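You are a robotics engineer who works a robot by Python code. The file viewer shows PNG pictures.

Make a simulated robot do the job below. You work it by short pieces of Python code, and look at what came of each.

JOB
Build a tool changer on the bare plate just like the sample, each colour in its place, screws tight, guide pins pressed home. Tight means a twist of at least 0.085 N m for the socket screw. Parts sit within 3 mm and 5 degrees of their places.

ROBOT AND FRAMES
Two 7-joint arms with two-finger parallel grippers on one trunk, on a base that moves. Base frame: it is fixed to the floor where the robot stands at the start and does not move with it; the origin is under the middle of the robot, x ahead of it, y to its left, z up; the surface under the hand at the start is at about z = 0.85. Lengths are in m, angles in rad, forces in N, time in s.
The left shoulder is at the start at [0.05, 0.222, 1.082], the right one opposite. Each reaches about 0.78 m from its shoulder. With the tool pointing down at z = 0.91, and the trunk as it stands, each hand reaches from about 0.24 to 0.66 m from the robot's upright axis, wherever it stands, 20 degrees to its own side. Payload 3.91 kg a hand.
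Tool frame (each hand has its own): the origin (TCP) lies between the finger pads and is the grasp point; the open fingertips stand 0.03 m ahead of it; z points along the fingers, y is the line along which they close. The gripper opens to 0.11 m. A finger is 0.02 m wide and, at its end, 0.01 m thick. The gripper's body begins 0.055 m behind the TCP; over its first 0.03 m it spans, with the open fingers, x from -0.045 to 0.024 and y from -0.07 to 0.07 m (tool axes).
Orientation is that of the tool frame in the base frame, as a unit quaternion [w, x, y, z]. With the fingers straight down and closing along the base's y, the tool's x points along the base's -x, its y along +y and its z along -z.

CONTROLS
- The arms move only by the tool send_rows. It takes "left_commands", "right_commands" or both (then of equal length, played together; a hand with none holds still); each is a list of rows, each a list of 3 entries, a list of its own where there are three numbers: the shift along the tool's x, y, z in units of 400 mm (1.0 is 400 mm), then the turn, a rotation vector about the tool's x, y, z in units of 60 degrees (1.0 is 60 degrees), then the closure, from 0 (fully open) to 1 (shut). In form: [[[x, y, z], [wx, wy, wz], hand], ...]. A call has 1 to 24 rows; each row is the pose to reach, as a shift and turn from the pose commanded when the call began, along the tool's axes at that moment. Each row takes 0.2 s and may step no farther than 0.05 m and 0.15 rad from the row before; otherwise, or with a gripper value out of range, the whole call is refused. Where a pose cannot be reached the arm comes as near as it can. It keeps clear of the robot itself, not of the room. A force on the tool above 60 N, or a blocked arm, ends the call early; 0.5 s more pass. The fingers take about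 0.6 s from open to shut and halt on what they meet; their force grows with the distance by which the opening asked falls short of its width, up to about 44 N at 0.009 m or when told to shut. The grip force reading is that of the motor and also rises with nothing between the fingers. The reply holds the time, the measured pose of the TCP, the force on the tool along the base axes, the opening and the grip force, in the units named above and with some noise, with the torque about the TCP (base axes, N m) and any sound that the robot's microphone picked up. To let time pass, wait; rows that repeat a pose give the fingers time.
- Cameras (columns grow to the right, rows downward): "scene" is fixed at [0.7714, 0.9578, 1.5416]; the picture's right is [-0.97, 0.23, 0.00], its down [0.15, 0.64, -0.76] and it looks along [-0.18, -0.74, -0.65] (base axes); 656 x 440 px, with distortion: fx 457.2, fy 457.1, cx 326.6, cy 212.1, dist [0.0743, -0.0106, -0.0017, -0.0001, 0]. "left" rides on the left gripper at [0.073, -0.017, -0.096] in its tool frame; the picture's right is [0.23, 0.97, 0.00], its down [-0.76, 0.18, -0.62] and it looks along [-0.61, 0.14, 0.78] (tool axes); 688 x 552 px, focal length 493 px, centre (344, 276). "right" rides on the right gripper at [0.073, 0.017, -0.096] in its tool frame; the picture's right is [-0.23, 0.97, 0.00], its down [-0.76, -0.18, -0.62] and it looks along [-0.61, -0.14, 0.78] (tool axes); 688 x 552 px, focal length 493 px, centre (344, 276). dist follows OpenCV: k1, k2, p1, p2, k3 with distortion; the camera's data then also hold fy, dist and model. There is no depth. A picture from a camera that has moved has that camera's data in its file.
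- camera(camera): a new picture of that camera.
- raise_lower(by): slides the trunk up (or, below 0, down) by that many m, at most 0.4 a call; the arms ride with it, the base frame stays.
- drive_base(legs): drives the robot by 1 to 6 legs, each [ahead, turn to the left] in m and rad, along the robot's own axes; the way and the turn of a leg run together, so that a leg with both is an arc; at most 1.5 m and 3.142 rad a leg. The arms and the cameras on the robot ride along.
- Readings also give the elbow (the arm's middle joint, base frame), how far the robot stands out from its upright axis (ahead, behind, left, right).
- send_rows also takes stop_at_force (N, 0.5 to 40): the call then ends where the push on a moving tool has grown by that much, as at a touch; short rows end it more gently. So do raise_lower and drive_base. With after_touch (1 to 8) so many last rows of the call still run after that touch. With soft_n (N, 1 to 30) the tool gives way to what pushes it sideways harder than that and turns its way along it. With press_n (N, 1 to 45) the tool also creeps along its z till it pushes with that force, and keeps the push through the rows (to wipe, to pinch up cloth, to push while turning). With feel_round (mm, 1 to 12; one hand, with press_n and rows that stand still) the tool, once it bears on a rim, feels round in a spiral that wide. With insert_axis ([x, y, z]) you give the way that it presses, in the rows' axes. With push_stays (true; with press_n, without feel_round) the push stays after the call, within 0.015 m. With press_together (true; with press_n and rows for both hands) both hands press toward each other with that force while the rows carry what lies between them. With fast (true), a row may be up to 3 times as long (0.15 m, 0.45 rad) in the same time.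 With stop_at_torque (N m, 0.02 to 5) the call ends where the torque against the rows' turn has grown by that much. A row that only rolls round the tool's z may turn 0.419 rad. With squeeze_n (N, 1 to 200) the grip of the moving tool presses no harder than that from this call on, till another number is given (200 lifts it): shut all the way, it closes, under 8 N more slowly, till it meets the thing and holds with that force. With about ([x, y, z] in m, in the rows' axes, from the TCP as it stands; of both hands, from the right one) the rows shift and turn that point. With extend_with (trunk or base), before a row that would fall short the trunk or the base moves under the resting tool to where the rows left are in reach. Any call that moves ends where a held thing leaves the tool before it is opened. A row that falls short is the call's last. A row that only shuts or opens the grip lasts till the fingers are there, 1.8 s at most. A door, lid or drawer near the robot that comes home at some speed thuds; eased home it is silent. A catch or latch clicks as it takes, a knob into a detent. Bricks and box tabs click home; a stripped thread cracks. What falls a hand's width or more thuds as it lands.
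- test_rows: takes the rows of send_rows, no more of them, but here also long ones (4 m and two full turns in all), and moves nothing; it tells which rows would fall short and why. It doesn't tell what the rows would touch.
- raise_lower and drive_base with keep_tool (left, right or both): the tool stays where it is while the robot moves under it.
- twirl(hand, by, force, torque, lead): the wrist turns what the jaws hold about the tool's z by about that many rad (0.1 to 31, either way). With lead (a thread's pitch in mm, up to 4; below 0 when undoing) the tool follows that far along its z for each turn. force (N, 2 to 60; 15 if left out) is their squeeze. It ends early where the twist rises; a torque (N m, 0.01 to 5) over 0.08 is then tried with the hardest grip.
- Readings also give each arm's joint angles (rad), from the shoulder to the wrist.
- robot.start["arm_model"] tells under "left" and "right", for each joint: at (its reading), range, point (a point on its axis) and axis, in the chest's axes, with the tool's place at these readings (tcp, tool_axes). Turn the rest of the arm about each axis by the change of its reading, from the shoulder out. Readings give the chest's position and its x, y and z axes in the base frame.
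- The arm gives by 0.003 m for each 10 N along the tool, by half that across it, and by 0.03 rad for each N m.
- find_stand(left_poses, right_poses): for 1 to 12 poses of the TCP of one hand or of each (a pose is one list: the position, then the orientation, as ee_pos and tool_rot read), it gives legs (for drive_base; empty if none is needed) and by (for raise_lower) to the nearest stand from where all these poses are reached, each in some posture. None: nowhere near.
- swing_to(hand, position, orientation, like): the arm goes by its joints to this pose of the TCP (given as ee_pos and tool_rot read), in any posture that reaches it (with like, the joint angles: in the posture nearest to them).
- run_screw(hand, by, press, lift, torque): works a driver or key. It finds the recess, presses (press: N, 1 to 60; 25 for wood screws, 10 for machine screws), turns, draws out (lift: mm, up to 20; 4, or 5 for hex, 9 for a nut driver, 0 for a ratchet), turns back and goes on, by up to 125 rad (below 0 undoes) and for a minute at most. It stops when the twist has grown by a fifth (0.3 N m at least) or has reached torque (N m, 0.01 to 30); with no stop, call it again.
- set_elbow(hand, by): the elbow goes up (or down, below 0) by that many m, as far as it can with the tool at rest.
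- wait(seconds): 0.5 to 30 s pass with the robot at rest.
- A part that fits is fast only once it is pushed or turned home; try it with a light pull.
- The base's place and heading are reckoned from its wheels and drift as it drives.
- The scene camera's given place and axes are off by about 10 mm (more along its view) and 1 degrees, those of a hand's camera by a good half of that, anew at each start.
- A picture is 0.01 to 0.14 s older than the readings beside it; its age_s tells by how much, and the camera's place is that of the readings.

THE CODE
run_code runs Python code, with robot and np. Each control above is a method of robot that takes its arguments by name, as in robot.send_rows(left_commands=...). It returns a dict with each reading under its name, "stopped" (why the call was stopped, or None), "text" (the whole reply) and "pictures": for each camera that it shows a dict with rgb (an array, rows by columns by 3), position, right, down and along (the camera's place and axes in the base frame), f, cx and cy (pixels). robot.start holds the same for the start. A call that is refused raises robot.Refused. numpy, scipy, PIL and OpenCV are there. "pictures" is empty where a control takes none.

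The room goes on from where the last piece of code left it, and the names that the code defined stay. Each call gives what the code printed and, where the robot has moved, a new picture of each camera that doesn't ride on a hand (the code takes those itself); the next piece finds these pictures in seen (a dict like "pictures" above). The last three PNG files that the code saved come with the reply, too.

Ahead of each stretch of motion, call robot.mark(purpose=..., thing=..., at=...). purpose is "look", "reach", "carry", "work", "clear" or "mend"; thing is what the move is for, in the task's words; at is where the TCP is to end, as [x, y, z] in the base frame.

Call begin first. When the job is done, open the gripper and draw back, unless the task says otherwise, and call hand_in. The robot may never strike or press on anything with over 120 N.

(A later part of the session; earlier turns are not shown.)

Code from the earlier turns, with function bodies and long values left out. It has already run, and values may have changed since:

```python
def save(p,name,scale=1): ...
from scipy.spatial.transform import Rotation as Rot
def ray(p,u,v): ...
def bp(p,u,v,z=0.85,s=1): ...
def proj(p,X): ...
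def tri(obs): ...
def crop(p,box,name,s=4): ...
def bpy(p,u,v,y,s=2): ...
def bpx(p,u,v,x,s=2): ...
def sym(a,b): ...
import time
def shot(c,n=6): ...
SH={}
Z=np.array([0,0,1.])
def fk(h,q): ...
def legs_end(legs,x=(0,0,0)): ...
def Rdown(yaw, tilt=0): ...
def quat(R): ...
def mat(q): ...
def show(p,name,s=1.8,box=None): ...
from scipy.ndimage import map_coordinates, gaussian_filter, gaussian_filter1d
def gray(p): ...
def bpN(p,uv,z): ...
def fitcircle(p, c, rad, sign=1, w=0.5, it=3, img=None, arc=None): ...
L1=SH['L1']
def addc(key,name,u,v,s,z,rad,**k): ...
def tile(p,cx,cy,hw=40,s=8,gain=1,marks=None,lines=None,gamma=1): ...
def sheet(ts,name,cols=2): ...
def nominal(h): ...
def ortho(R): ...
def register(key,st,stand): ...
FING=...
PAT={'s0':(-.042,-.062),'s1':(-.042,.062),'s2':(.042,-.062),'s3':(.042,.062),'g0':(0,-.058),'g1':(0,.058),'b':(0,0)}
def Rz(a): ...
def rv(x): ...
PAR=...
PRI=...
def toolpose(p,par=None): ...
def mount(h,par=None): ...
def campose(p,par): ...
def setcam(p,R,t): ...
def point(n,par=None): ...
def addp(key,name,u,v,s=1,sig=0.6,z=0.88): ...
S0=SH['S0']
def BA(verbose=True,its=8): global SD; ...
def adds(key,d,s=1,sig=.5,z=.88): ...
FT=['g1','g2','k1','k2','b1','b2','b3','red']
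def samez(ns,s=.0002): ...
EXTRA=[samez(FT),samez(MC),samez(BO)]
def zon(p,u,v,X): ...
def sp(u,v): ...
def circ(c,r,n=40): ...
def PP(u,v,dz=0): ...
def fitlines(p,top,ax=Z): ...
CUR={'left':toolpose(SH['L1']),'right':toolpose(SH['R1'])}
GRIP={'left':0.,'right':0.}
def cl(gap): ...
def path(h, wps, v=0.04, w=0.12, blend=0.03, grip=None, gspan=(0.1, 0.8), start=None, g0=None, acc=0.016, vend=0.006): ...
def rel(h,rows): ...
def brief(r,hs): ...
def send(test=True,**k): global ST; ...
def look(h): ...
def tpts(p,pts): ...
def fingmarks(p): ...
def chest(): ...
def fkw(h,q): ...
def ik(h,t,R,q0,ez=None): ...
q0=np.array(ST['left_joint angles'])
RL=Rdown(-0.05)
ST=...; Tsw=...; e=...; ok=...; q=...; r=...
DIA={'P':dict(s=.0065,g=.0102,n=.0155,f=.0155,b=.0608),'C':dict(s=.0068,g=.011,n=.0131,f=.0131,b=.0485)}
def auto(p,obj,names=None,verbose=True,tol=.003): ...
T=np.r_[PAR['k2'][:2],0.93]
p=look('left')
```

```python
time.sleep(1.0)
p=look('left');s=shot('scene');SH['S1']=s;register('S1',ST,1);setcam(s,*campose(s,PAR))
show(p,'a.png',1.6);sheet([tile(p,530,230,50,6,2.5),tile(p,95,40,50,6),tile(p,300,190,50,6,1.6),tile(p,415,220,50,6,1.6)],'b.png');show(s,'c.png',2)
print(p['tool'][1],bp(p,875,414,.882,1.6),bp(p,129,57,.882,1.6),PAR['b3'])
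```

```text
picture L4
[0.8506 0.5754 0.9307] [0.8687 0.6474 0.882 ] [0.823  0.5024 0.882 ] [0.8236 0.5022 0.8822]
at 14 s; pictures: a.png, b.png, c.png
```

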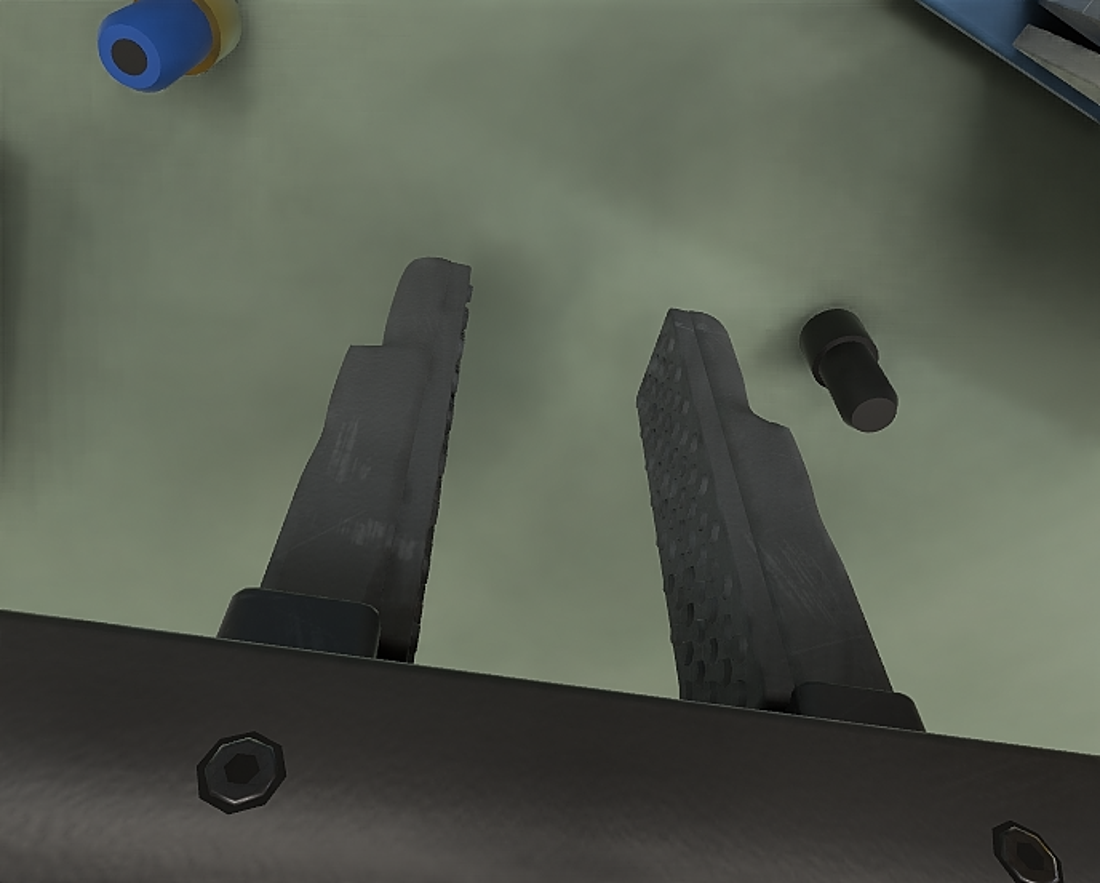

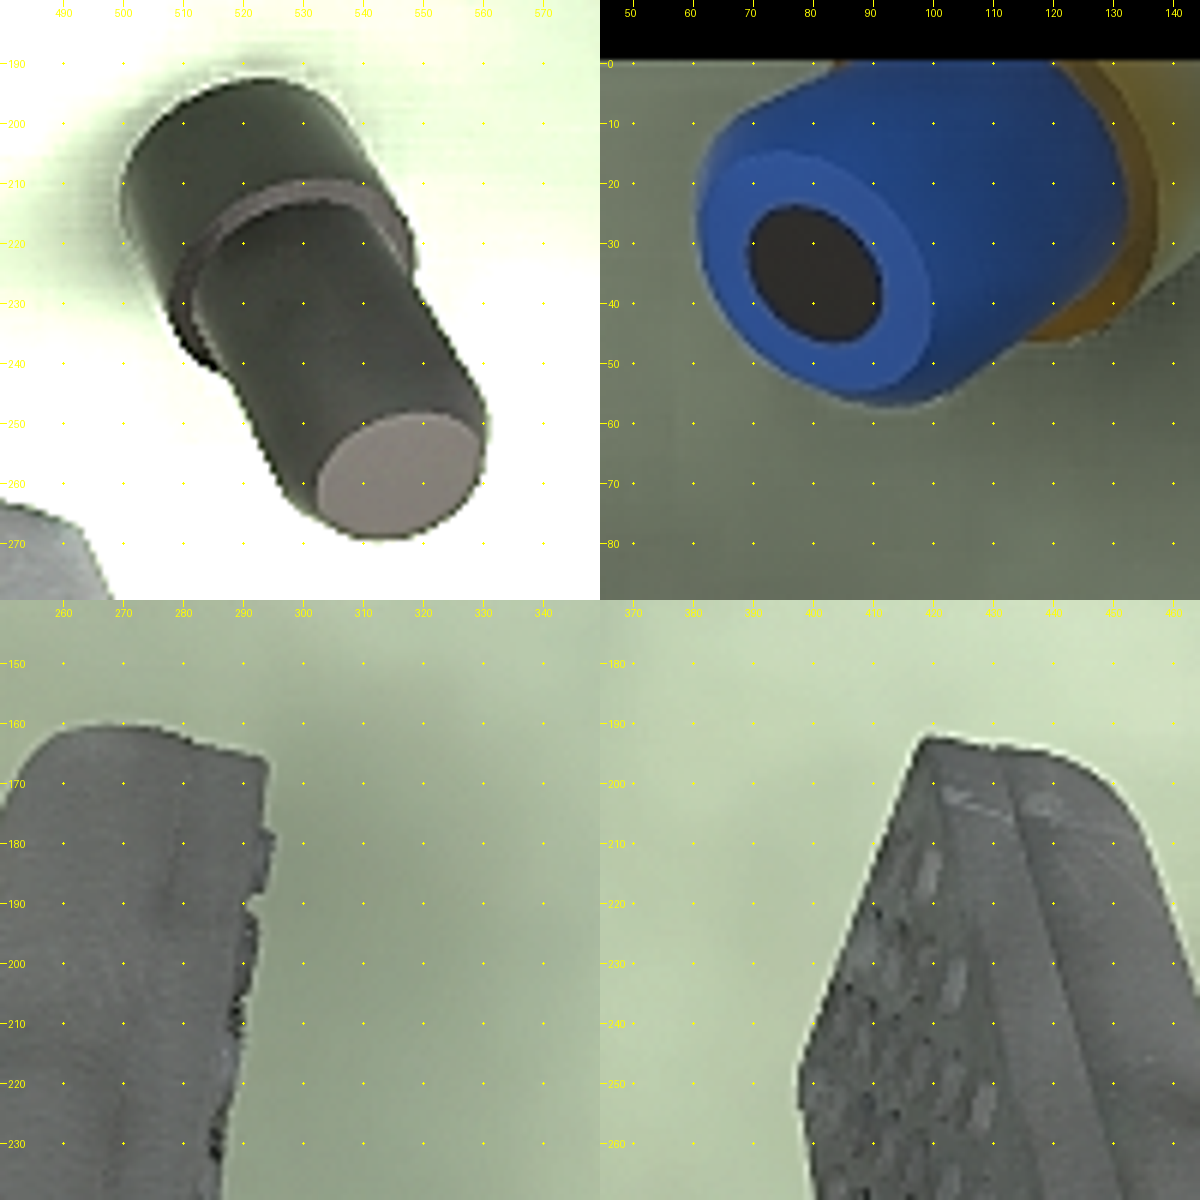

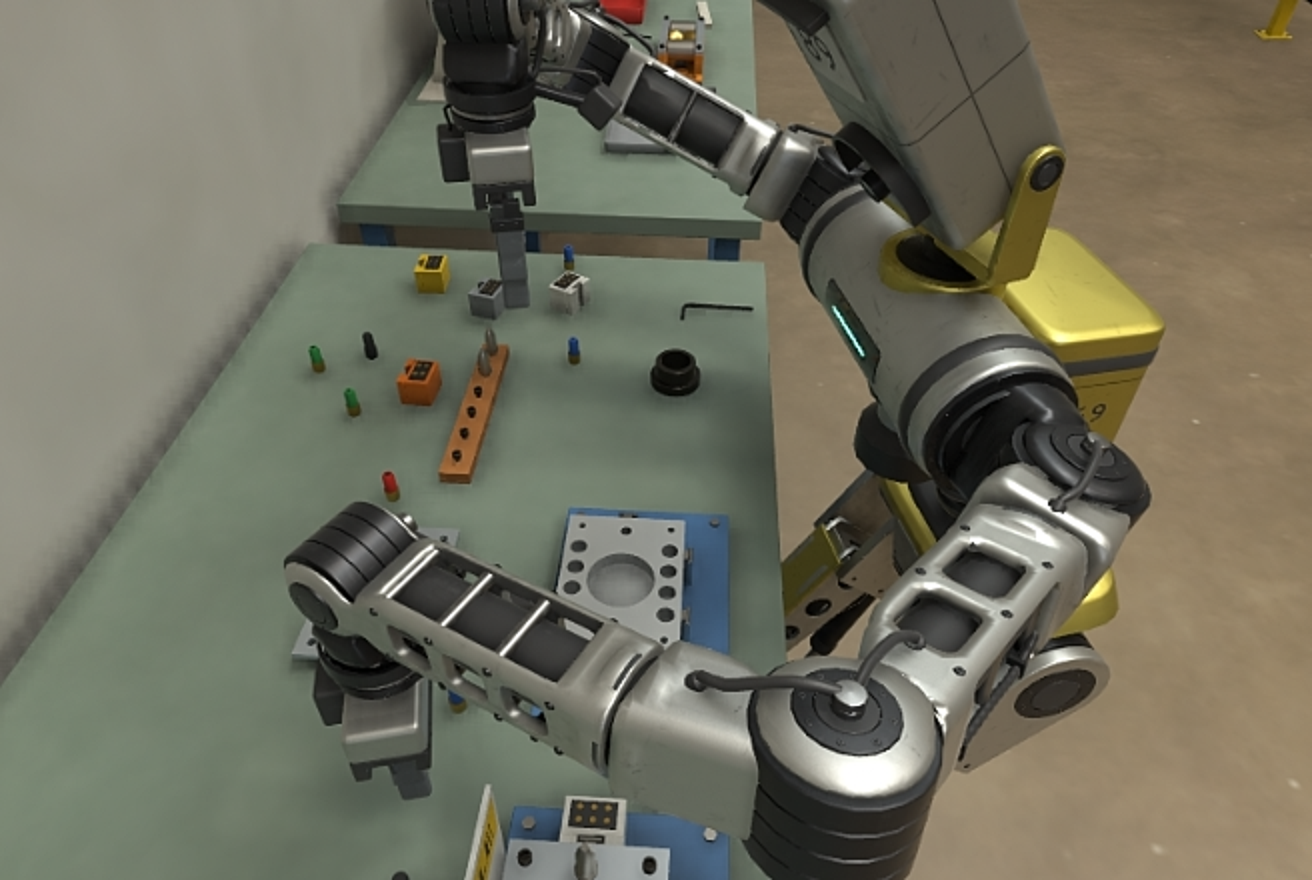

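```python
FING+=[('left',1,-1,.032,294.3,166),('left',1,1,.032,418.2,191.8),('left',-1,1,.032,397.2,250)]
PRI['fing']=([.01,.03,0.0005],[.001,.001,.001])
adds('L4',dict(b3=(80.4,34.9),k3=(546.2,258.8)));FT.append('k3');EXTRA[0]=samez(FT)
BA();print(PAR['k3'])
def sync(p): CUR[p['cam']]=(CUR[p['cam']][0],toolpose(p)[1]);print('sync',toolpose(p)[1],'aim was',p['aim'][1],'rot diff',Rot.from_matrix(toolpose(p)[0]@p['aim'][0].T).as_rotvec())
sync(p)
def grasp_fit(top,R): return np.array(top)-0.006*Z-R@[0,0,0.022]
RL=Rdown(np.radians(10),np.radians(-15))
G=grasp_fit(PAR['k3'],RL)
robot.mark(purpose="reach",thing="black fitting",at=G.tolist())
send(left=path('left',[(G+0.03*Z+[.0,-.04,0.003],RL),(G+0.03*Z,RL)],v=.03))
p=look('left')
show(p,'a.png',1.6);sheet([tile(p,345,190,80,7,marks=np.r_[fingmarks(p),proj(p,PAR['k3'])],lines=fitlines(p,PAR['k3']),gain=1.6)],'b.png',1)
print(p['aim'][1],p['tool'][1],p['ee'][1])
```

```text
res {'L0': 0.27, 'R0': 0.13, 'L1': 0.41, 'R1': 0.21, 'L2': 0.3, 'L4': 0.03} fing 0.46 bad []
mleft [-4.  -0.6  9.2 -3.5 -0.2  4.1] +- [0.3 0.2 0.8 1.3 1.5 1.3]
mright [ 8.   5.5 -0.6  5.9  8.9  3.5] +- [0.4 0.4 0.8 2.  2.  1.7]
fing [ 9.8 30.8  0.7] +- [0.1 0.7 0.2]
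P [ 670.9  437.2  894.5 -296.8] +- [0.5 0.5 0.8 1.6]
[0.8682 0.6473 0.8825]
sync [0.8507 0.5754 0.9308] aim was [0.8518 0.5737 0.93  ] rot diff [ 0.0029  0.0043 -0.001 ]
t 15.8 stopped: None ["left joints allow a turn about the tool's z of: [0.349, -5.76]"]
  left pos [0.8741, 0.6471, 0.9278] F [-0.4, 0.4, -0.4] T [0.02, -0.02, 0.04] gap 0.032 gf 0.0 q [1.744, 0.656, -1.81, 1.019, -1.244, 1.751, -2.583] elb [0.6465, 0.7441, 1.1161] chest z 1.0812
picture L5
[0.8738 0.6483 0.9278] [0.8751 0.6475 0.9288] [0.8741 0.6471 0.9278]
at 16 s; pictures: scene, a.png, b.png
```

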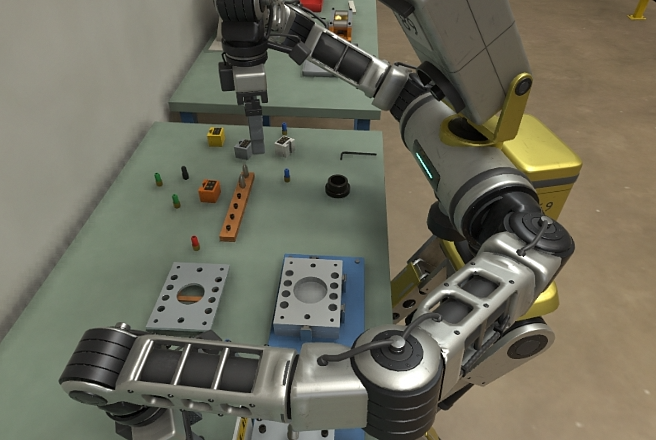

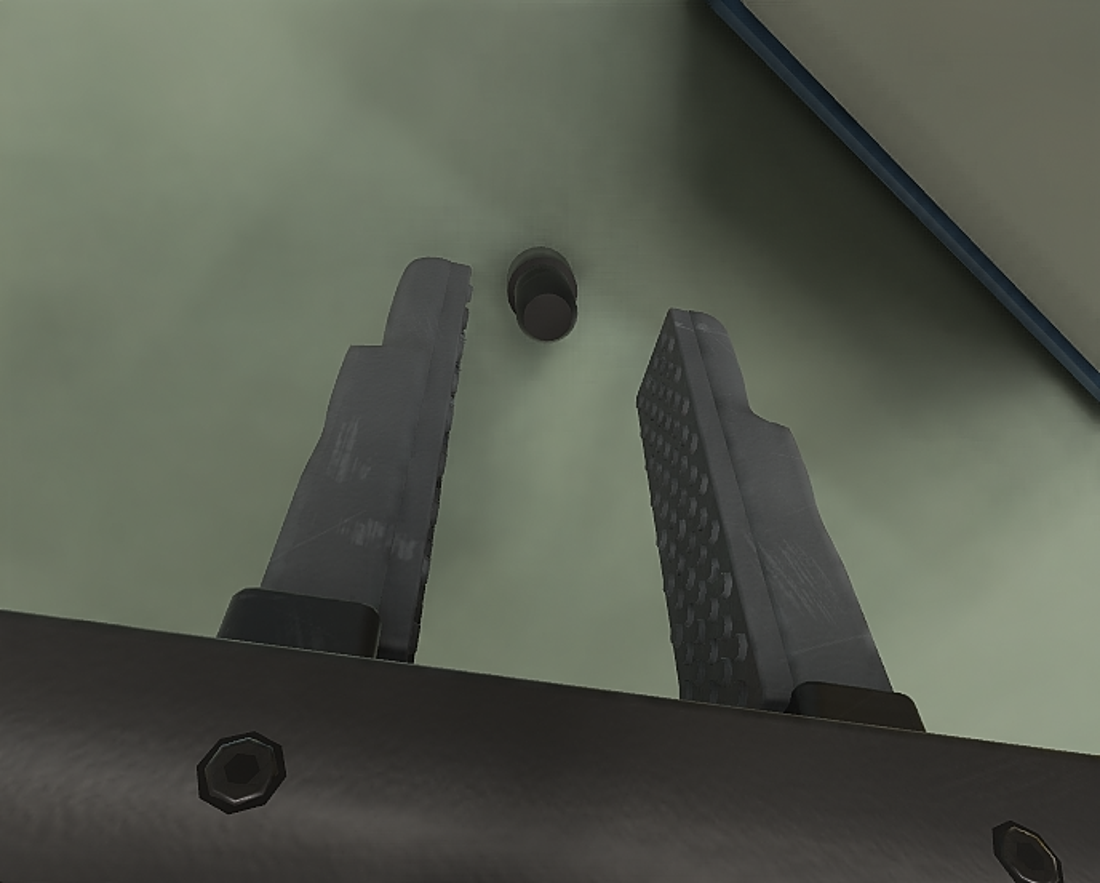

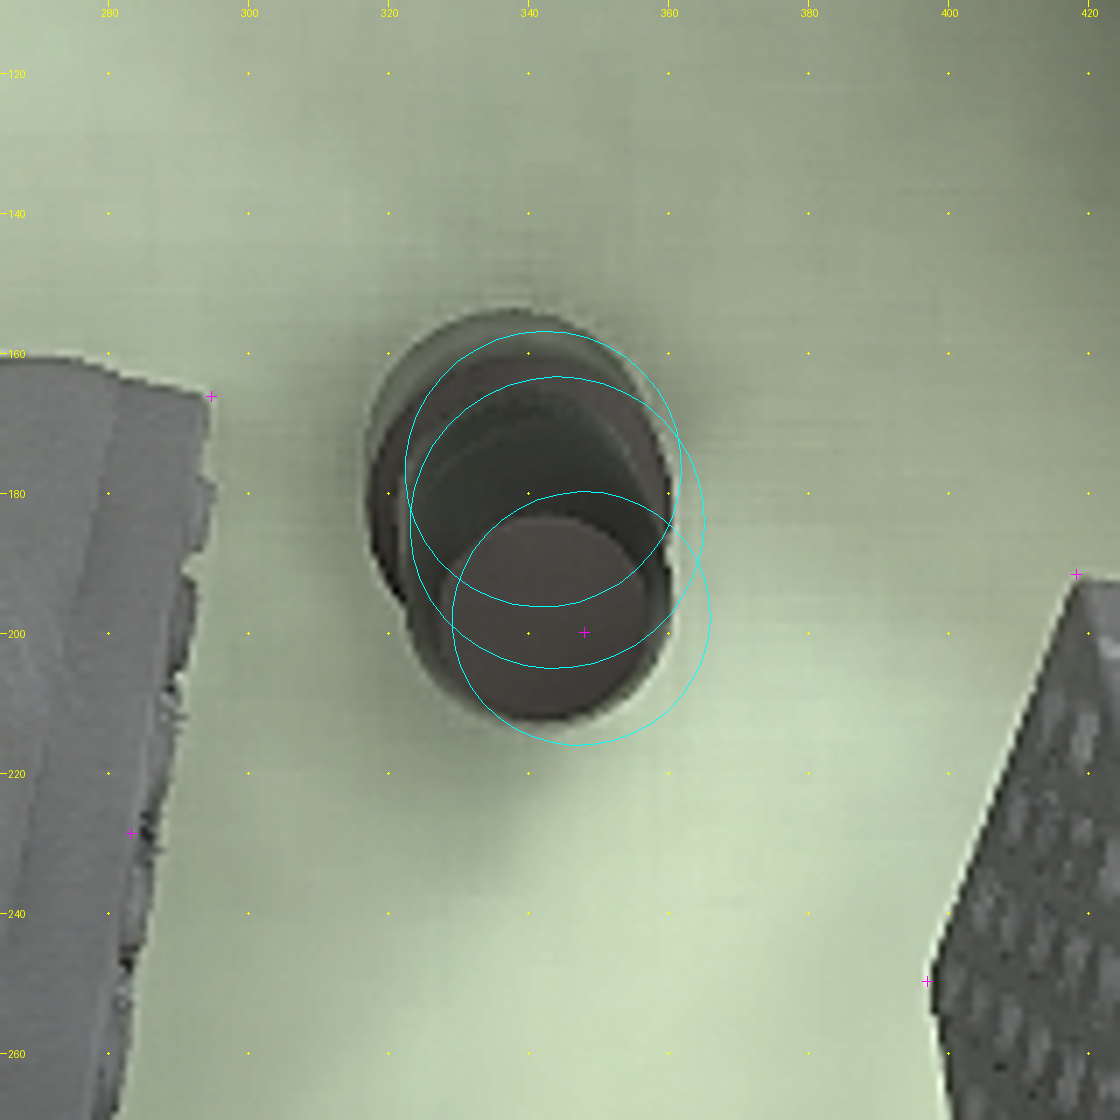

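```python
_reg=register
def register(key,st,stand):
    _reg(key,st,stand);p=SH[key]
    if p['cam']!='scene': p['toolc']=p['tool'];p['tool']=(p['tool'][0],.4*p['tool'][1]+.6*p['ee'][1])
for k,q in SH.items():
    if q['cam']!='scene' and 'toolc' not in q: q['toolc']=q['tool'];q['tool']=(q['tool'][0],.4*q['tool'][1]+.6*q['ee'][1])
adds('L5',dict(k3=(342,197.7)))
BA();sync(p)
G=grasp_fit(PAR['k3'],RL)
rows=path('left',[(G,RL)],v=.015)
send(left=rows+[(G,RL,1.)],squeeze_n=20)
p=look('left')
sheet([tile(p,345,200,80,7,marks=np.r_[fingmarks(p),proj(p,PAR['k3'])],lines=fitlines(p,PAR['k3']),gain=2)],'b.png',1)
print(p['aim'][1],p['toolc'][1],p['ee'][1])
```

```text
res {'R0': 0.12, 'L1': 0.39, 'R1': 0.17, 'L2': 0.24, 'L4': 0.11, 'L5': 0.11} fing 0.47 bad []
mleft [-3.8 -0.6  9.4 -3.2 -2.   3.6] +- [0.3 0.2 0.7 1.3 1.5 1.3]
mright [ 7.9  5.3 -0.6  4.9  9.7  3. ] +- [0.4 0.4 0.8 2.  2.  1.7]
fing [ 9.8 30.9  0.7] +- [0.1 0.7 0.2]
P [ 670.6  436.9  894.4 -296.1] +- [0.5 0.5 0.8 1.6]
sync [0.8745 0.6476 0.9283] aim was [0.8738 0.6483 0.9278] rot diff [-0.0034  0.0014 -0.0018]
t 18.2 stopped: None ["left joints allow a turn about the tool's z of: [0.349, -5.76]"]
  left pos [0.8729, 0.646, 0.896] F [-0.1, 0.8, -0.3] T [-0.03, 0.0, 0.01] gap 0.0108 gf 20.9 q [1.688, 0.661, -1.815, 1.037, -1.262, 1.691, -2.578] elb [0.6477, 0.7489, 1.1056] chest z 1.0812
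picture L6
[0.8731 0.6464 0.8979] [0.8731 0.6458 0.8977] [0.8729 0.646  0.896 ]
at 18 s; pictures: scene, b.png
```

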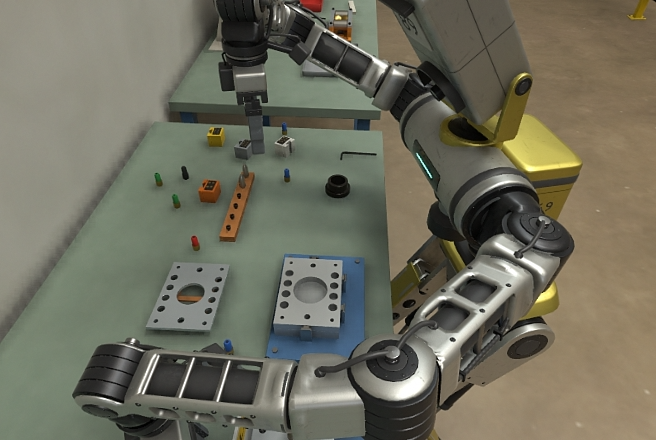

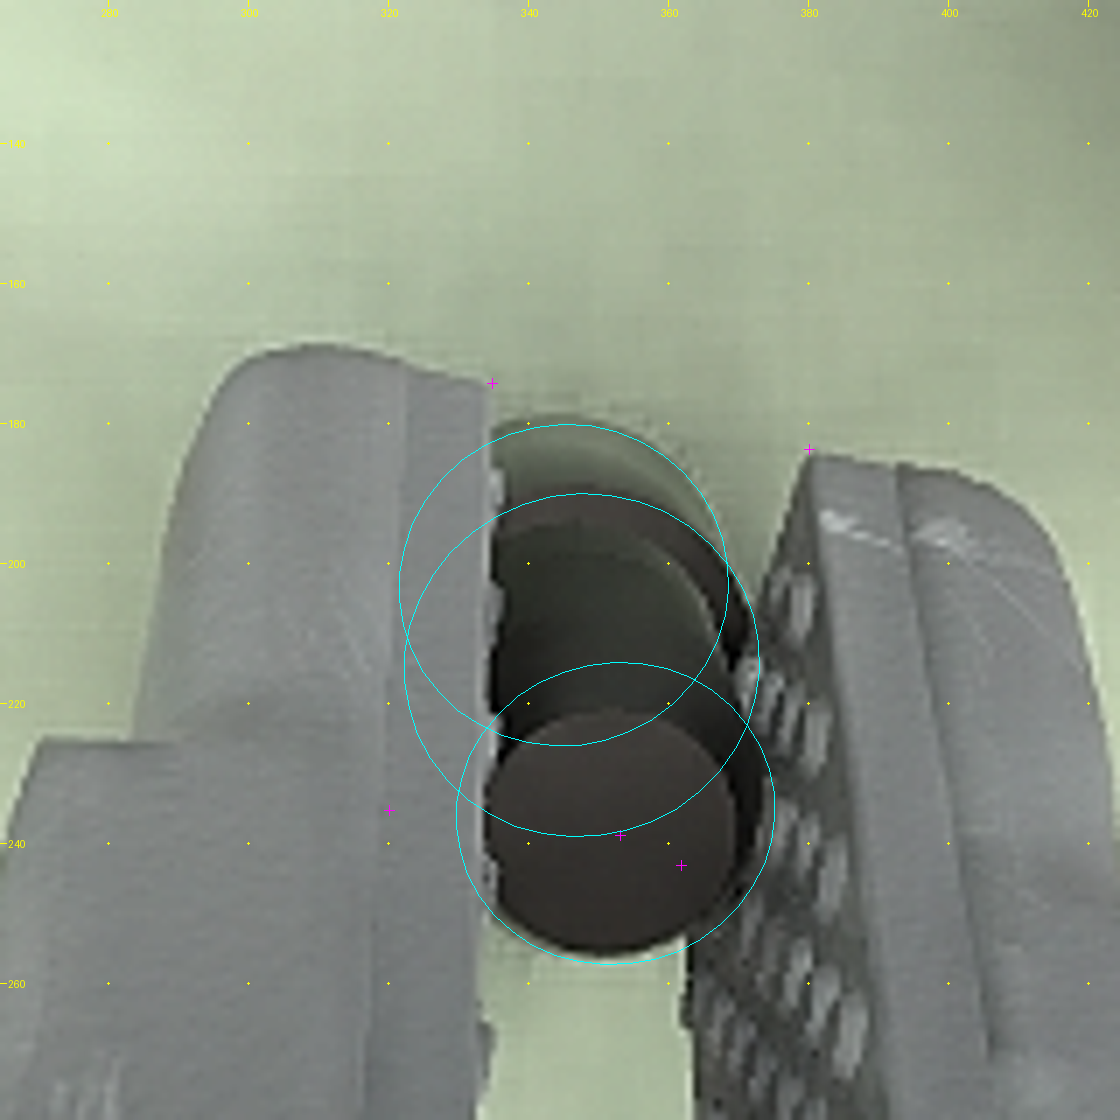

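```python
FING+=[('left',1,-1,.0108,334.3,174.3),('left',1,1,.0108,380,184.2)]
HELD={}
def set_held(p,X):
    R,t=toolpose(p);HELD[p['cam']]=R.T@(X-t);print('held point in tool',HELD[p['cam']])
set_held(p,bp(p,351,238.2,PAR['k3'][2])-0.032*Z)
RP=Rz(np.radians(-45))@RL
def over(h,X,R): return np.array(X)-R@HELD[h]
A=over('left',point('Pn3')+0.010*Z,RP)
robot.mark(purpose="carry",thing="black fitting",at=(A-0.022*Z).tolist())
send(left=path('left',[(G+[0,-.004,.05],RL),(np.array([0.83,0.53,0.975]),Rz(-.15)@RL),(A+[0,0,.025],RP),(A,RP)],blend=.04))
p=look('left');auto(p,'P');BA();sync(p)
def heldlines(p):
    R,t=toolpose(p);return fitlines(p,t+R@HELD[p['cam']]+0.032*Z)
def platelines(p,obj='P'): return [proj(p,circ(point(obj+n),DIA[obj][n[0]]/2)) for n in PAT if (point(obj+n)-p['position'])@p['along']>0.04]
sheet([tile(p,344,220,220,3,lines=platelines(p)+heldlines(p),gain=1.3)],'a.png',1)
R,t=toolpose(p);print(t+R@HELD['left']-point('Pn3'))
```

```text
held point in tool [-0.0066 -0.      0.0459]
t 21.3 stopped: None ["left joints allow a turn about the tool's z of: [0.873, -5.76]"]
  left pos [0.6453, 0.4819, 0.9476] F [0.3, -0.9, 0.3] T [0.01, -0.01, 0.02] gap 0.0108 gf 20.3 q [1.868, 0.623, -1.705, 2.114, -1.14, 1.653, -2.253] elb [0.6459, 0.7325, 1.1502] chest z 1.0815
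picture L7
auto P [('s0', [0.3, 1.9], 6.6), ('s1', [0.1, 1.7], 6.6), ('g0', [0.3, 2.0], 10.4), ('n0', [0.3, 1.9], 15.6), ('n1', [0.2, 1.9], 15.6), ('n2', [0.1, 1.7], 15.5), ('f3', [0.0, 1.9], 15.5)]
res {'L1': 0.45, 'R1': 0.17, 'L2': 0.23, 'L4': 0.15, 'L5': 0.14, 'L7': 0.31} fing 0.46 bad []
mleft [-3.8 -0.6  9.2 -3.5 -1.9  4.1] +- [0.2 0.2 0.7 1.1 1.3 1.3]
mright [ 7.9  5.3 -0.8  4.6 10.   3.1] +- [0.3 0.4 0.7 2.  2.  1.6]
fing [ 9.8 30.8  0.8] +- [0.1 0.7 0.1]
P [ 670.6  437.5  894.5 -296.2] +- [0.4 0.4 0.7 1.4]
sync [0.6457 0.4802 0.9483] aim was [0.6455 0.4805 0.9505] rot diff [ 0.0049 -0.0005 -0.001 ]
[ 0.0003 -0.0007  0.0078]
at 21 s; pictures: scene, a.png
```

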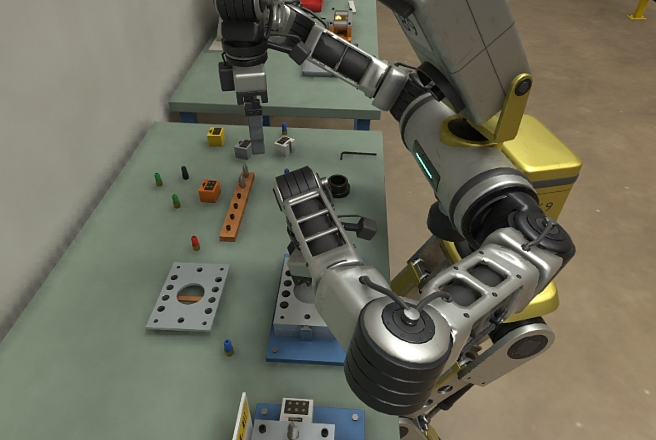

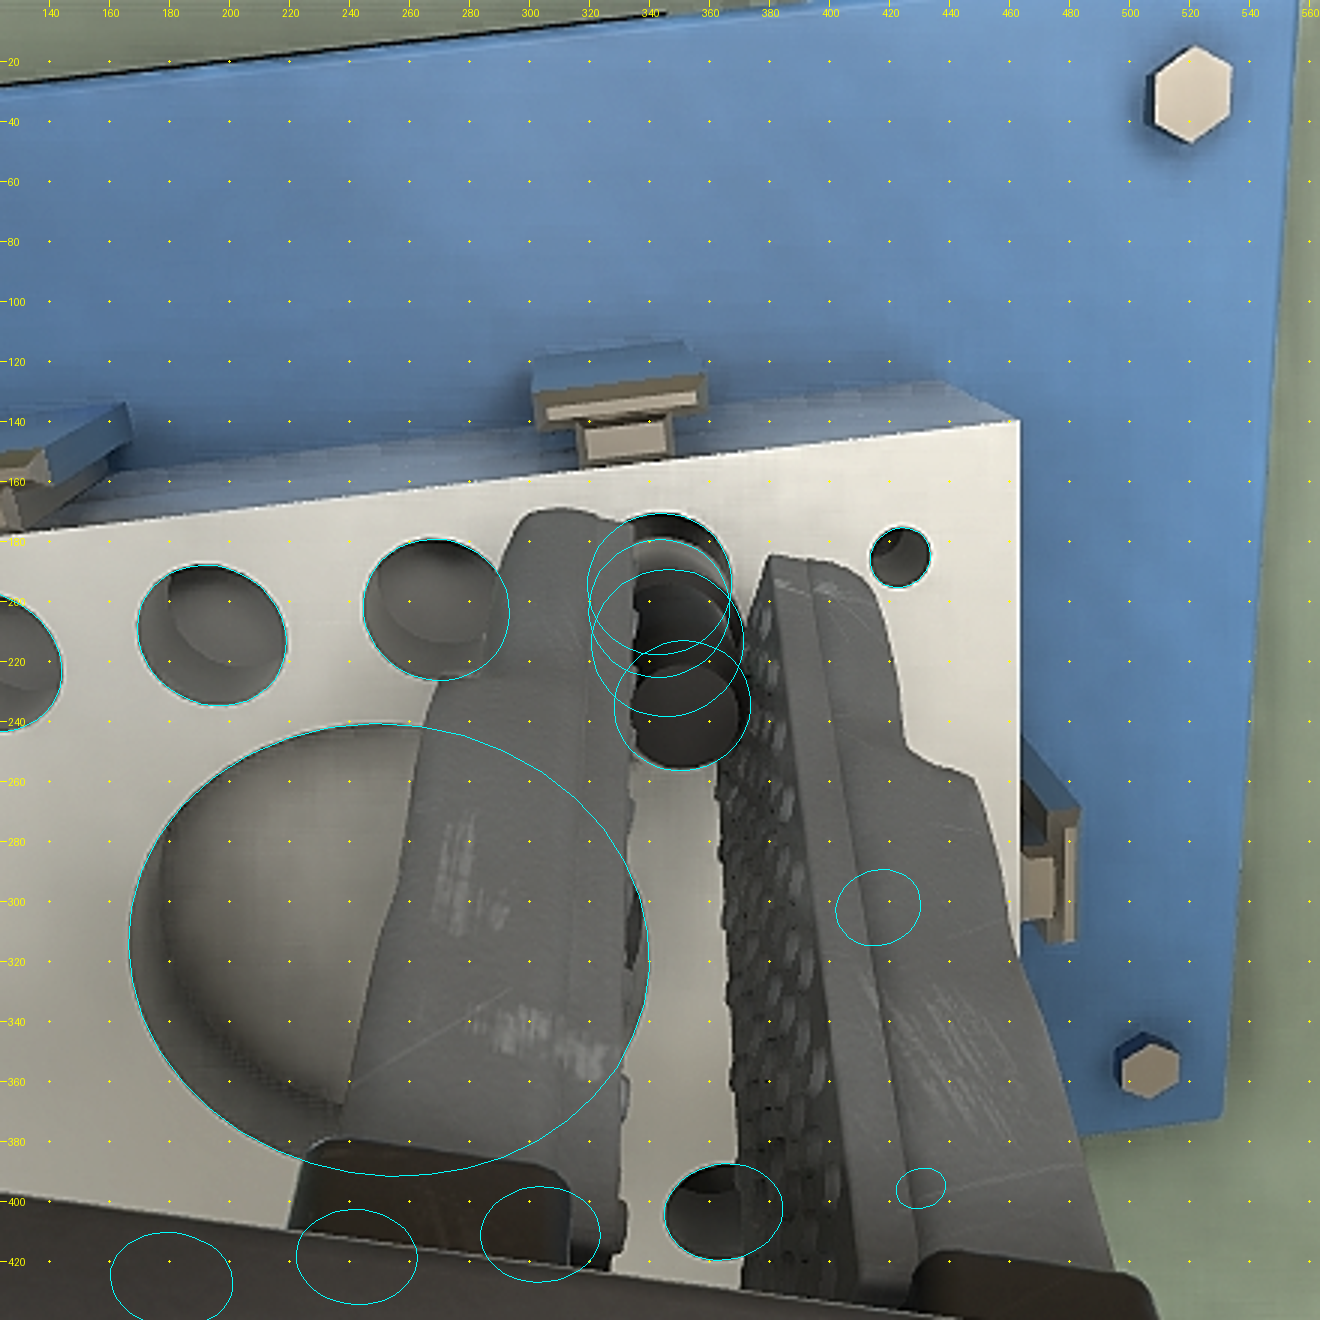

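```python
def lower(h,X,R,v=0.005,f=4,**k):
    B=over(h,X,R);t0=CUR[h][1]
    rows=[(np.r_[B[:2],t0[2]-0.002],R,GRIP[h])]
    n=int(np.ceil((t0[2]-0.002-B[2])/v))
    rows+=[(np.r_[B[:2],z],R,GRIP[h]) for z in np.linspace(t0[2]-0.002,B[2],n+1)[1:]]
    r=send(**{h:rows},stop_at_force=f,**k);print('target',B);return r
lower('left',point('Pn3')-0.0115*Z,RP)
p=look('left');auto(p,'P');BA(False);sync(p)
sheet([tile(p,344,220,120,5,lines=platelines(p)+heldlines(p),gain=1.3)],'a.png',1)
R,t=toolpose(p);print(t+R@HELD['left']-point('Pn3'))
```

```text
t 22.6 stopped: None ["left joints allow a turn about the tool's z of: [0.698, -5.76]"]
  left pos [0.6457, 0.4809, 0.9293] F [-1.1, -0.2, -0.3] T [-0.03, 0.01, 0.02] gap 0.0108 gf 20.9 q [1.829, 0.623, -1.73, 2.124, -1.192, 1.625, -2.25] elb [0.6466, 0.7366, 1.1406] chest z 1.0814
target [0.6455 0.4811 0.9291]
picture L8
auto P [('s1', [-0.4, -0.1], 6.6), ('g0', [-0.5, 0.2], 10.4), ('n0', [-0.4, 0.2], 15.6), ('n1', [-0.4, 0.1], 15.6)]
sync [0.6458 0.4809 0.9296] aim was [0.6455 0.4811 0.9291] rot diff [ 0.0038  0.0014 -0.0016]
[ 0.0003  0.     -0.0109]
at 23 s; pictures: scene, a.png
```

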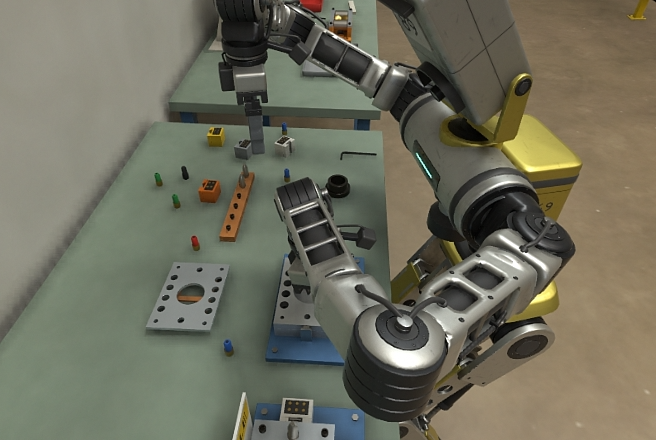

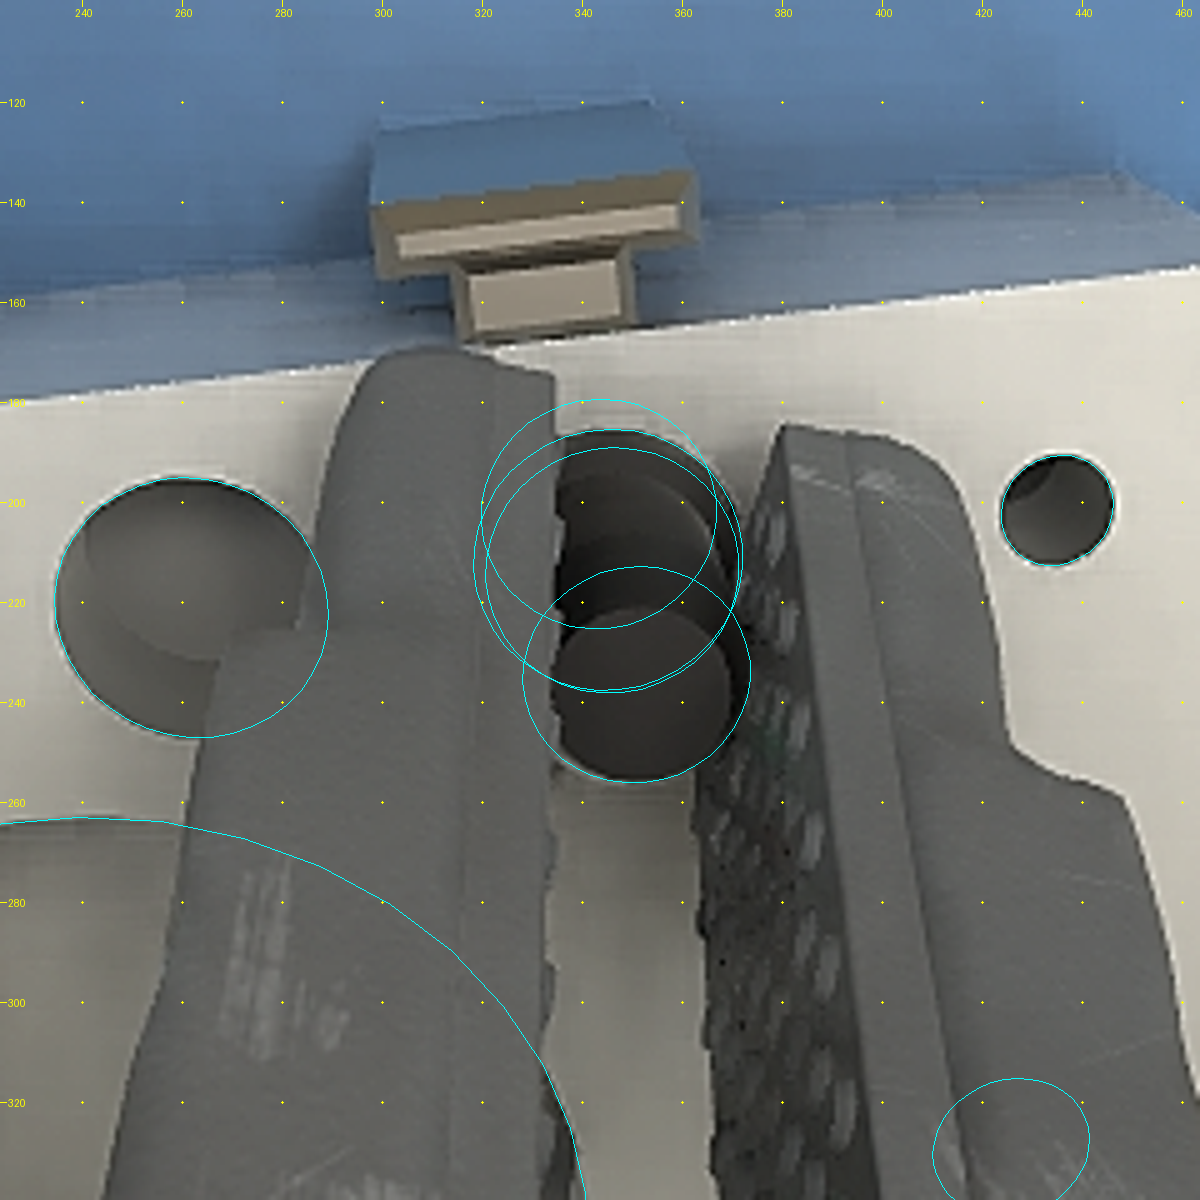

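```python
def release_to(h,wps,gap,up=0.035,grip=None,**k):
    R,t=CUR[h];g=cl(gap)
    return [(t,R,g)]+path(h,[(t+up*Z,R)]+wps,g0=g,grip=grip,**k)
def finddot(p,X,sr=0.004):
    # dark dot on a fitting's top
    img=p['rgb'].astype(np.float32);img=img.max(2)-img.min(2);best=None
    for dx in np.arange(-sr,sr+1e-6,.0005):
        for dy in np.arange(-sr,sr+1e-6,.0005):
            c=X+[dx,dy,0];a=proj(p,circ(c,.0015,12));b=proj(p,circ(c,.0035,12))
            s=map_coordinates(img,b[:,::-1].T,order=1).mean()-map_coordinates(img,a[:,::-1].T,order=1).mean()
            if best is None or s>best[0]: best=(s,c)
    f=fitcircle(p,best[1],.0026,img=img,w=.4);print('dot',round(float(best[0])),np.round((f[0]-X)*1e3,1),'d',round(f[1]*2e3,2),'res',round(f[2],2))
    assert best[0]>20 and abs(f[1]*2-.0052)<.0008 and f[2]<.15
    return f[0]
def seefit(p,n):
    u,v=proj(p,finddot(p,PAR[n]))[0];addp(p['key'],n,u,v,1,.4)
RL=Rdown(np.radians(-25))
G=grasp_fit(PAR['b3'],RL)
robot.mark(purpose="clear",thing="black fitting",at=CUR['left'][1].tolist())
send(left=[(CUR['left'][1],CUR['left'][0],cl(.03))])
robot.mark(purpose="reach",thing="blue fitting",at=G.tolist())
send(left=path('left',[(CUR['left'][1]+.045*Z,RP),(G+.06*Z,RL),(G+0.028*Z,RL)],blend=.025))
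p=look('left');auto(p,'C');seefit(p,'b3');BA(False);sync(p)
sheet([tile(p,344,220,220,2.5,lines=platelines(p,'C')+fitlines(p,PAR['b3']),gain=1.3)],'a.png',1)
```

```text
t 23.2 stopped: None ["left joints allow a turn about the tool's z of: [0.698, -5.76]"]
  left pos [0.6457, 0.4808, 0.9293] F [0.5, 0.2, 0.2] T [0.0, 0.03, -0.01] gap 0.0297 gf 0.0 q [1.829, 0.623, -1.73, 2.124, -1.192, 1.625, -2.25] elb [0.6485, 0.739, 1.1449] chest z 1.0814
t 25.2 stopped: None ["left joints allow a turn about the tool's z of: [0.349, -5.76]"]
  left pos [0.8221, 0.5025, 0.9281] F [0.2, -1.3, 0.5] T [0.01, -0.03, -0.01] gap 0.0297 gf 0.0 q [1.768, 0.618, -1.733, 1.609, -1.41, 1.52, -2.571] elb [0.65, 0.7329, 1.1298] chest z 1.0826
picture L9
auto C [('n1', [1.4, -1.0], 13.5), ('n2', [1.4, -0.8], 13.5), ('n3', [1.5, -0.6], 13.5)]
dot 66 [ 1.2 -0.2  0. ] d 5.31 res 0.03
sync [0.8217 0.5022 0.9278] aim was [0.8219 0.502  0.9268] rot diff [ 0.0011  0.0027 -0.    ]
at 25 s; pictures: scene, a.png
```

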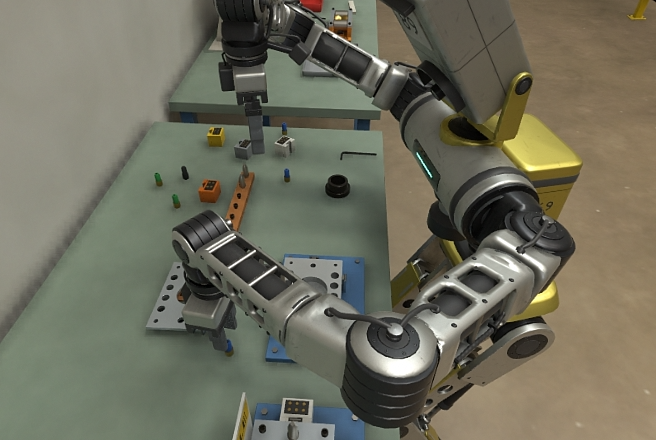

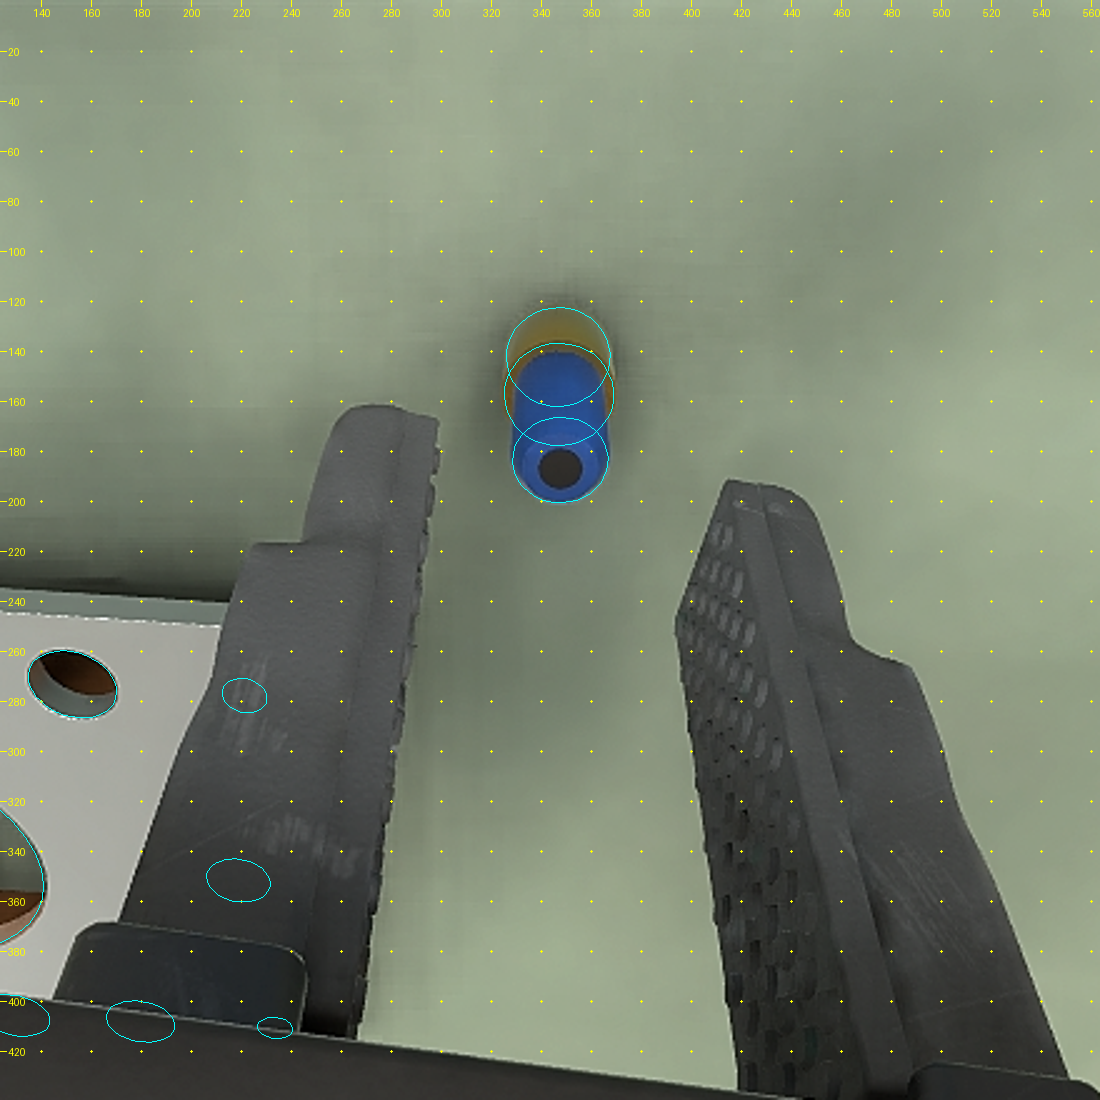

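```python
def pick_fit(h,n,R,dot=True):
    global G,p
    G=grasp_fit(PAR[n],R)
    r=send(**{h:path(h,[(G,R)],v=.015)+[(G,R,1.)]},squeeze_n=20)
    assert 0.009<r[h+'_finger_gap']<0.013
    p=look(h)
    if auto(p,'C'): BA(False)
    if dot: set_held(p,finddot(p,PAR[n],.002)-0.032*Z)
def at_plate(h,n):
    global p
    p=look(h);got=auto(p,'P',[k for k in PAT if k not in FILLED]);BA(False);sync(p)
    sheet([tile(p,344,220,220,2.5,lines=platelines(p)+heldlines(p),gain=1.2)],'a.png',1)
    R,t=toolpose(p);print('offset',t+R@HELD[h]-point('P'+n));return got
FILLED=['n3']
pick_fit('left','b3',RL)
RP=Rz(np.radians(-10))@RL
A=over('left',point('Pf3')+0.010*Z,RP)
robot.mark(purpose="carry",thing="blue fitting",at=(A-0.022*Z).tolist())
send(left=path('left',[(G+[0,0,.075],RL),(A+[0,0,.022],RP),(A,RP)],blend=.03))
at_plate('left','f3')
```

```text
t 27.3 stopped: None ["left joints allow a turn about the tool's z of: [0.349, -5.585]"]
  left pos [0.8213, 0.5018, 0.8978] F [-0.7, -1.0, -0.1] T [0.01, -0.03, 0.03] gap 0.0107 gf 18.4 q [1.716, 0.62, -1.754, 1.616, -1.456, 1.47, -2.564] elb [0.6542, 0.7333, 1.1158] chest z 1.0826
picture L10
auto C [('s1', [0.4, -0.2], 7.3), ('n2', [0.2, -0.2], 13.4), ('n3', [0.3, -0.2], 13.4)]
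dot 29 [ 0.1 -0.3  0. ] d 5.34 res 0.03
held point in tool [-0.0005 -0.      0.0472]
t 29.2 stopped: None ["left joints allow a turn about the tool's z of: [0.524, -5.76]"]
  left pos [0.722, 0.4588, 0.9508] F [0.1, 0.4, 0.0] T [0.0, -0.06, 0.0] gap 0.0106 gf 18.6 q [1.855, 0.63, -1.693, 1.986, -1.342, 1.524, -2.377] elb [0.6458, 0.7412, 1.1507] chest z 1.0818
picture L11
auto P [('s2', [0.1, -0.8], 6.6), ('s3', [0.1, -0.7], 6.7), ('b', [0.0, -0.8], 60.8), ('f0', [0.1, -0.8], 15.6), ('f1', [0.1, -0.8], 15.6), ('f2', [0.0, -0.8], 15.5)]
sync [0.7214 0.4599 0.9509] aim was [0.721  0.4599 0.9517] rot diff [0.0026 0.0002 0.0035]
offset [0.0004 0.0002 0.0091]
at 29 s; pictures: scene, a.png
```

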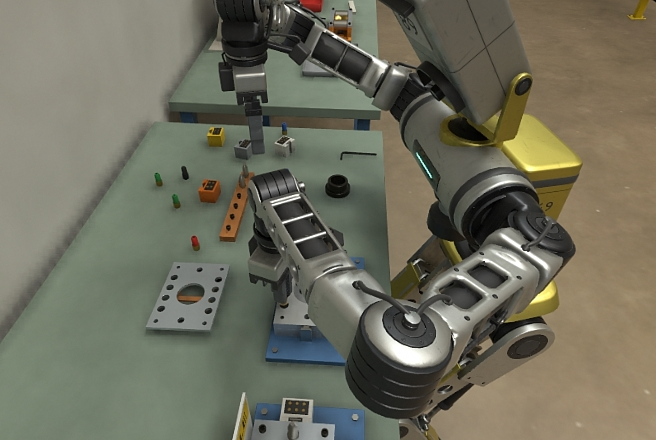

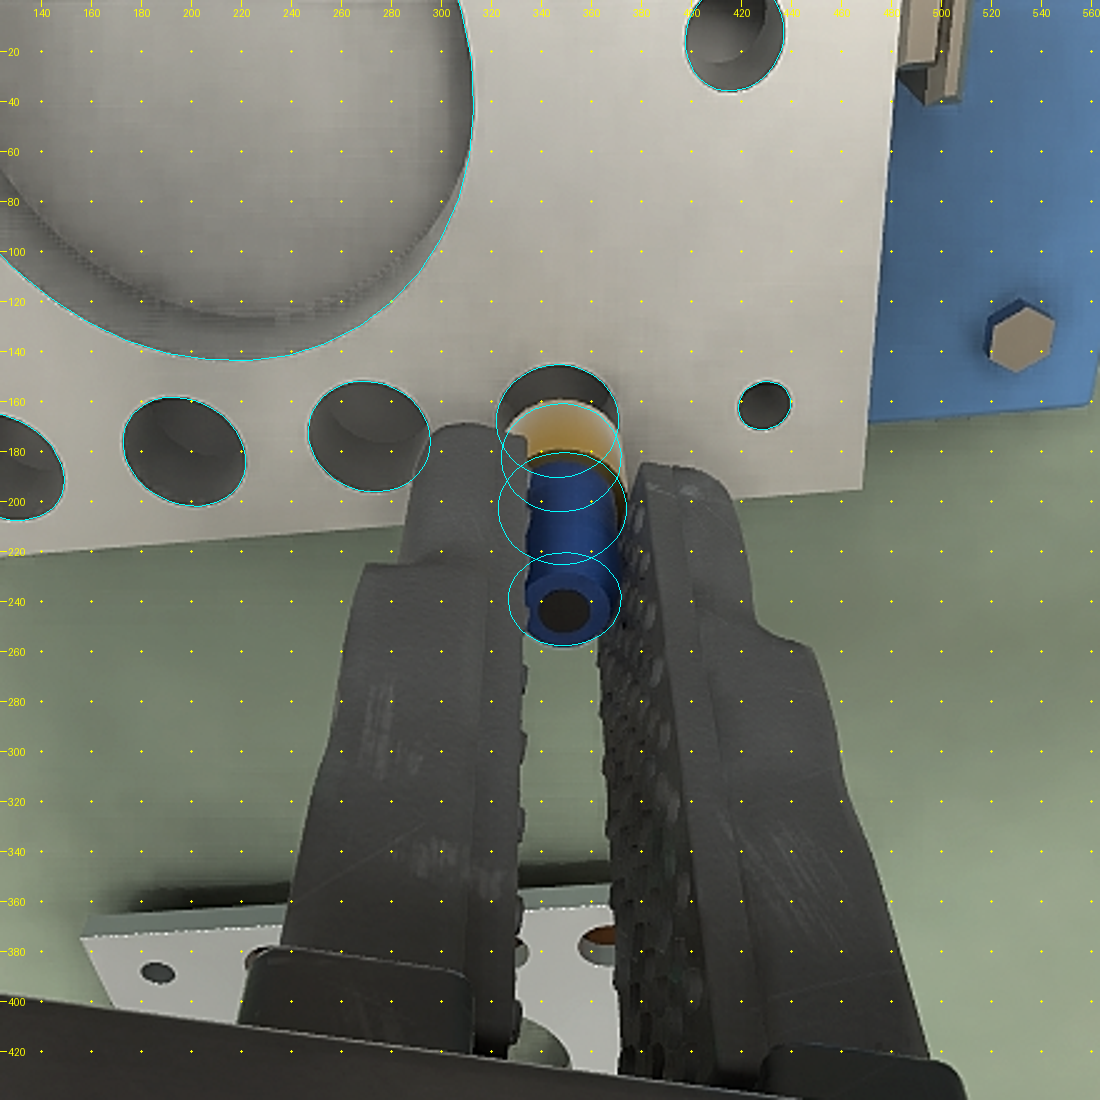

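```python
def seat_fit(h,n,R):
    global p
    r=lower(h,point('P'+n)-0.0118*Z,R)
    at_plate(h,n);Rt,t=toolpose(p);d=(t+Rt@HELD[h]-point('P'+n))[2]
    ok=d<-0.0095
    if ok: FILLED.append(n)
    return ok
def letgo(h,thing,gap):
    robot.mark(purpose="clear",thing=thing,at=CUR[h][1].tolist())
    return send(**{h:[(CUR[h][1],CUR[h][0],cl(gap))]})
print(seat_fit('left','f3',RP))
```

```text
t 31.0 stopped: stopped in row 5 (left hand): the force on the tool changed by as much as was asked; the commanded pose now lies on the row's line, as far along as the tool got ["left joints allow a turn about the tool's z of: [0.524, -5.76]", "stopped in row 5 (left hand): the force on the tool changed by as much as was asked; the commanded pose now lies on the row's line, as far along as the tool got"]
  left pos [0.7196, 0.4604, 0.9312] F [0.1, -0.8, -0.3] T [0.01, -0.01, 0.01] gap 0.0106 gf 18.4 q [1.815, 0.63, -1.717, 2.002, -1.389, 1.491, -2.365] elb [0.6472, 0.7368, 1.1381] chest z 1.0818
target [0.7209 0.4598 0.93  ]
picture L12
auto P [('s2', [0.3, -0.2], 6.7), ('s3', [0.5, 0.7], 6.7), ('g1', [0.2, 0.8], 10.5), ('b', [0.1, 0.3], 61.3), ('f0', [0.3, -0.0], 15.7), ('f1', [0.4, 0.1], 15.7)]
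sync [0.7205 0.4597 0.9304] aim was [0.7196 0.4604 0.9312] rot diff [0.0016 0.0013 0.0011]
offset [-0.0005 -0.0001 -0.0115]
True
at 31 s; pictures: scene, a.png
```

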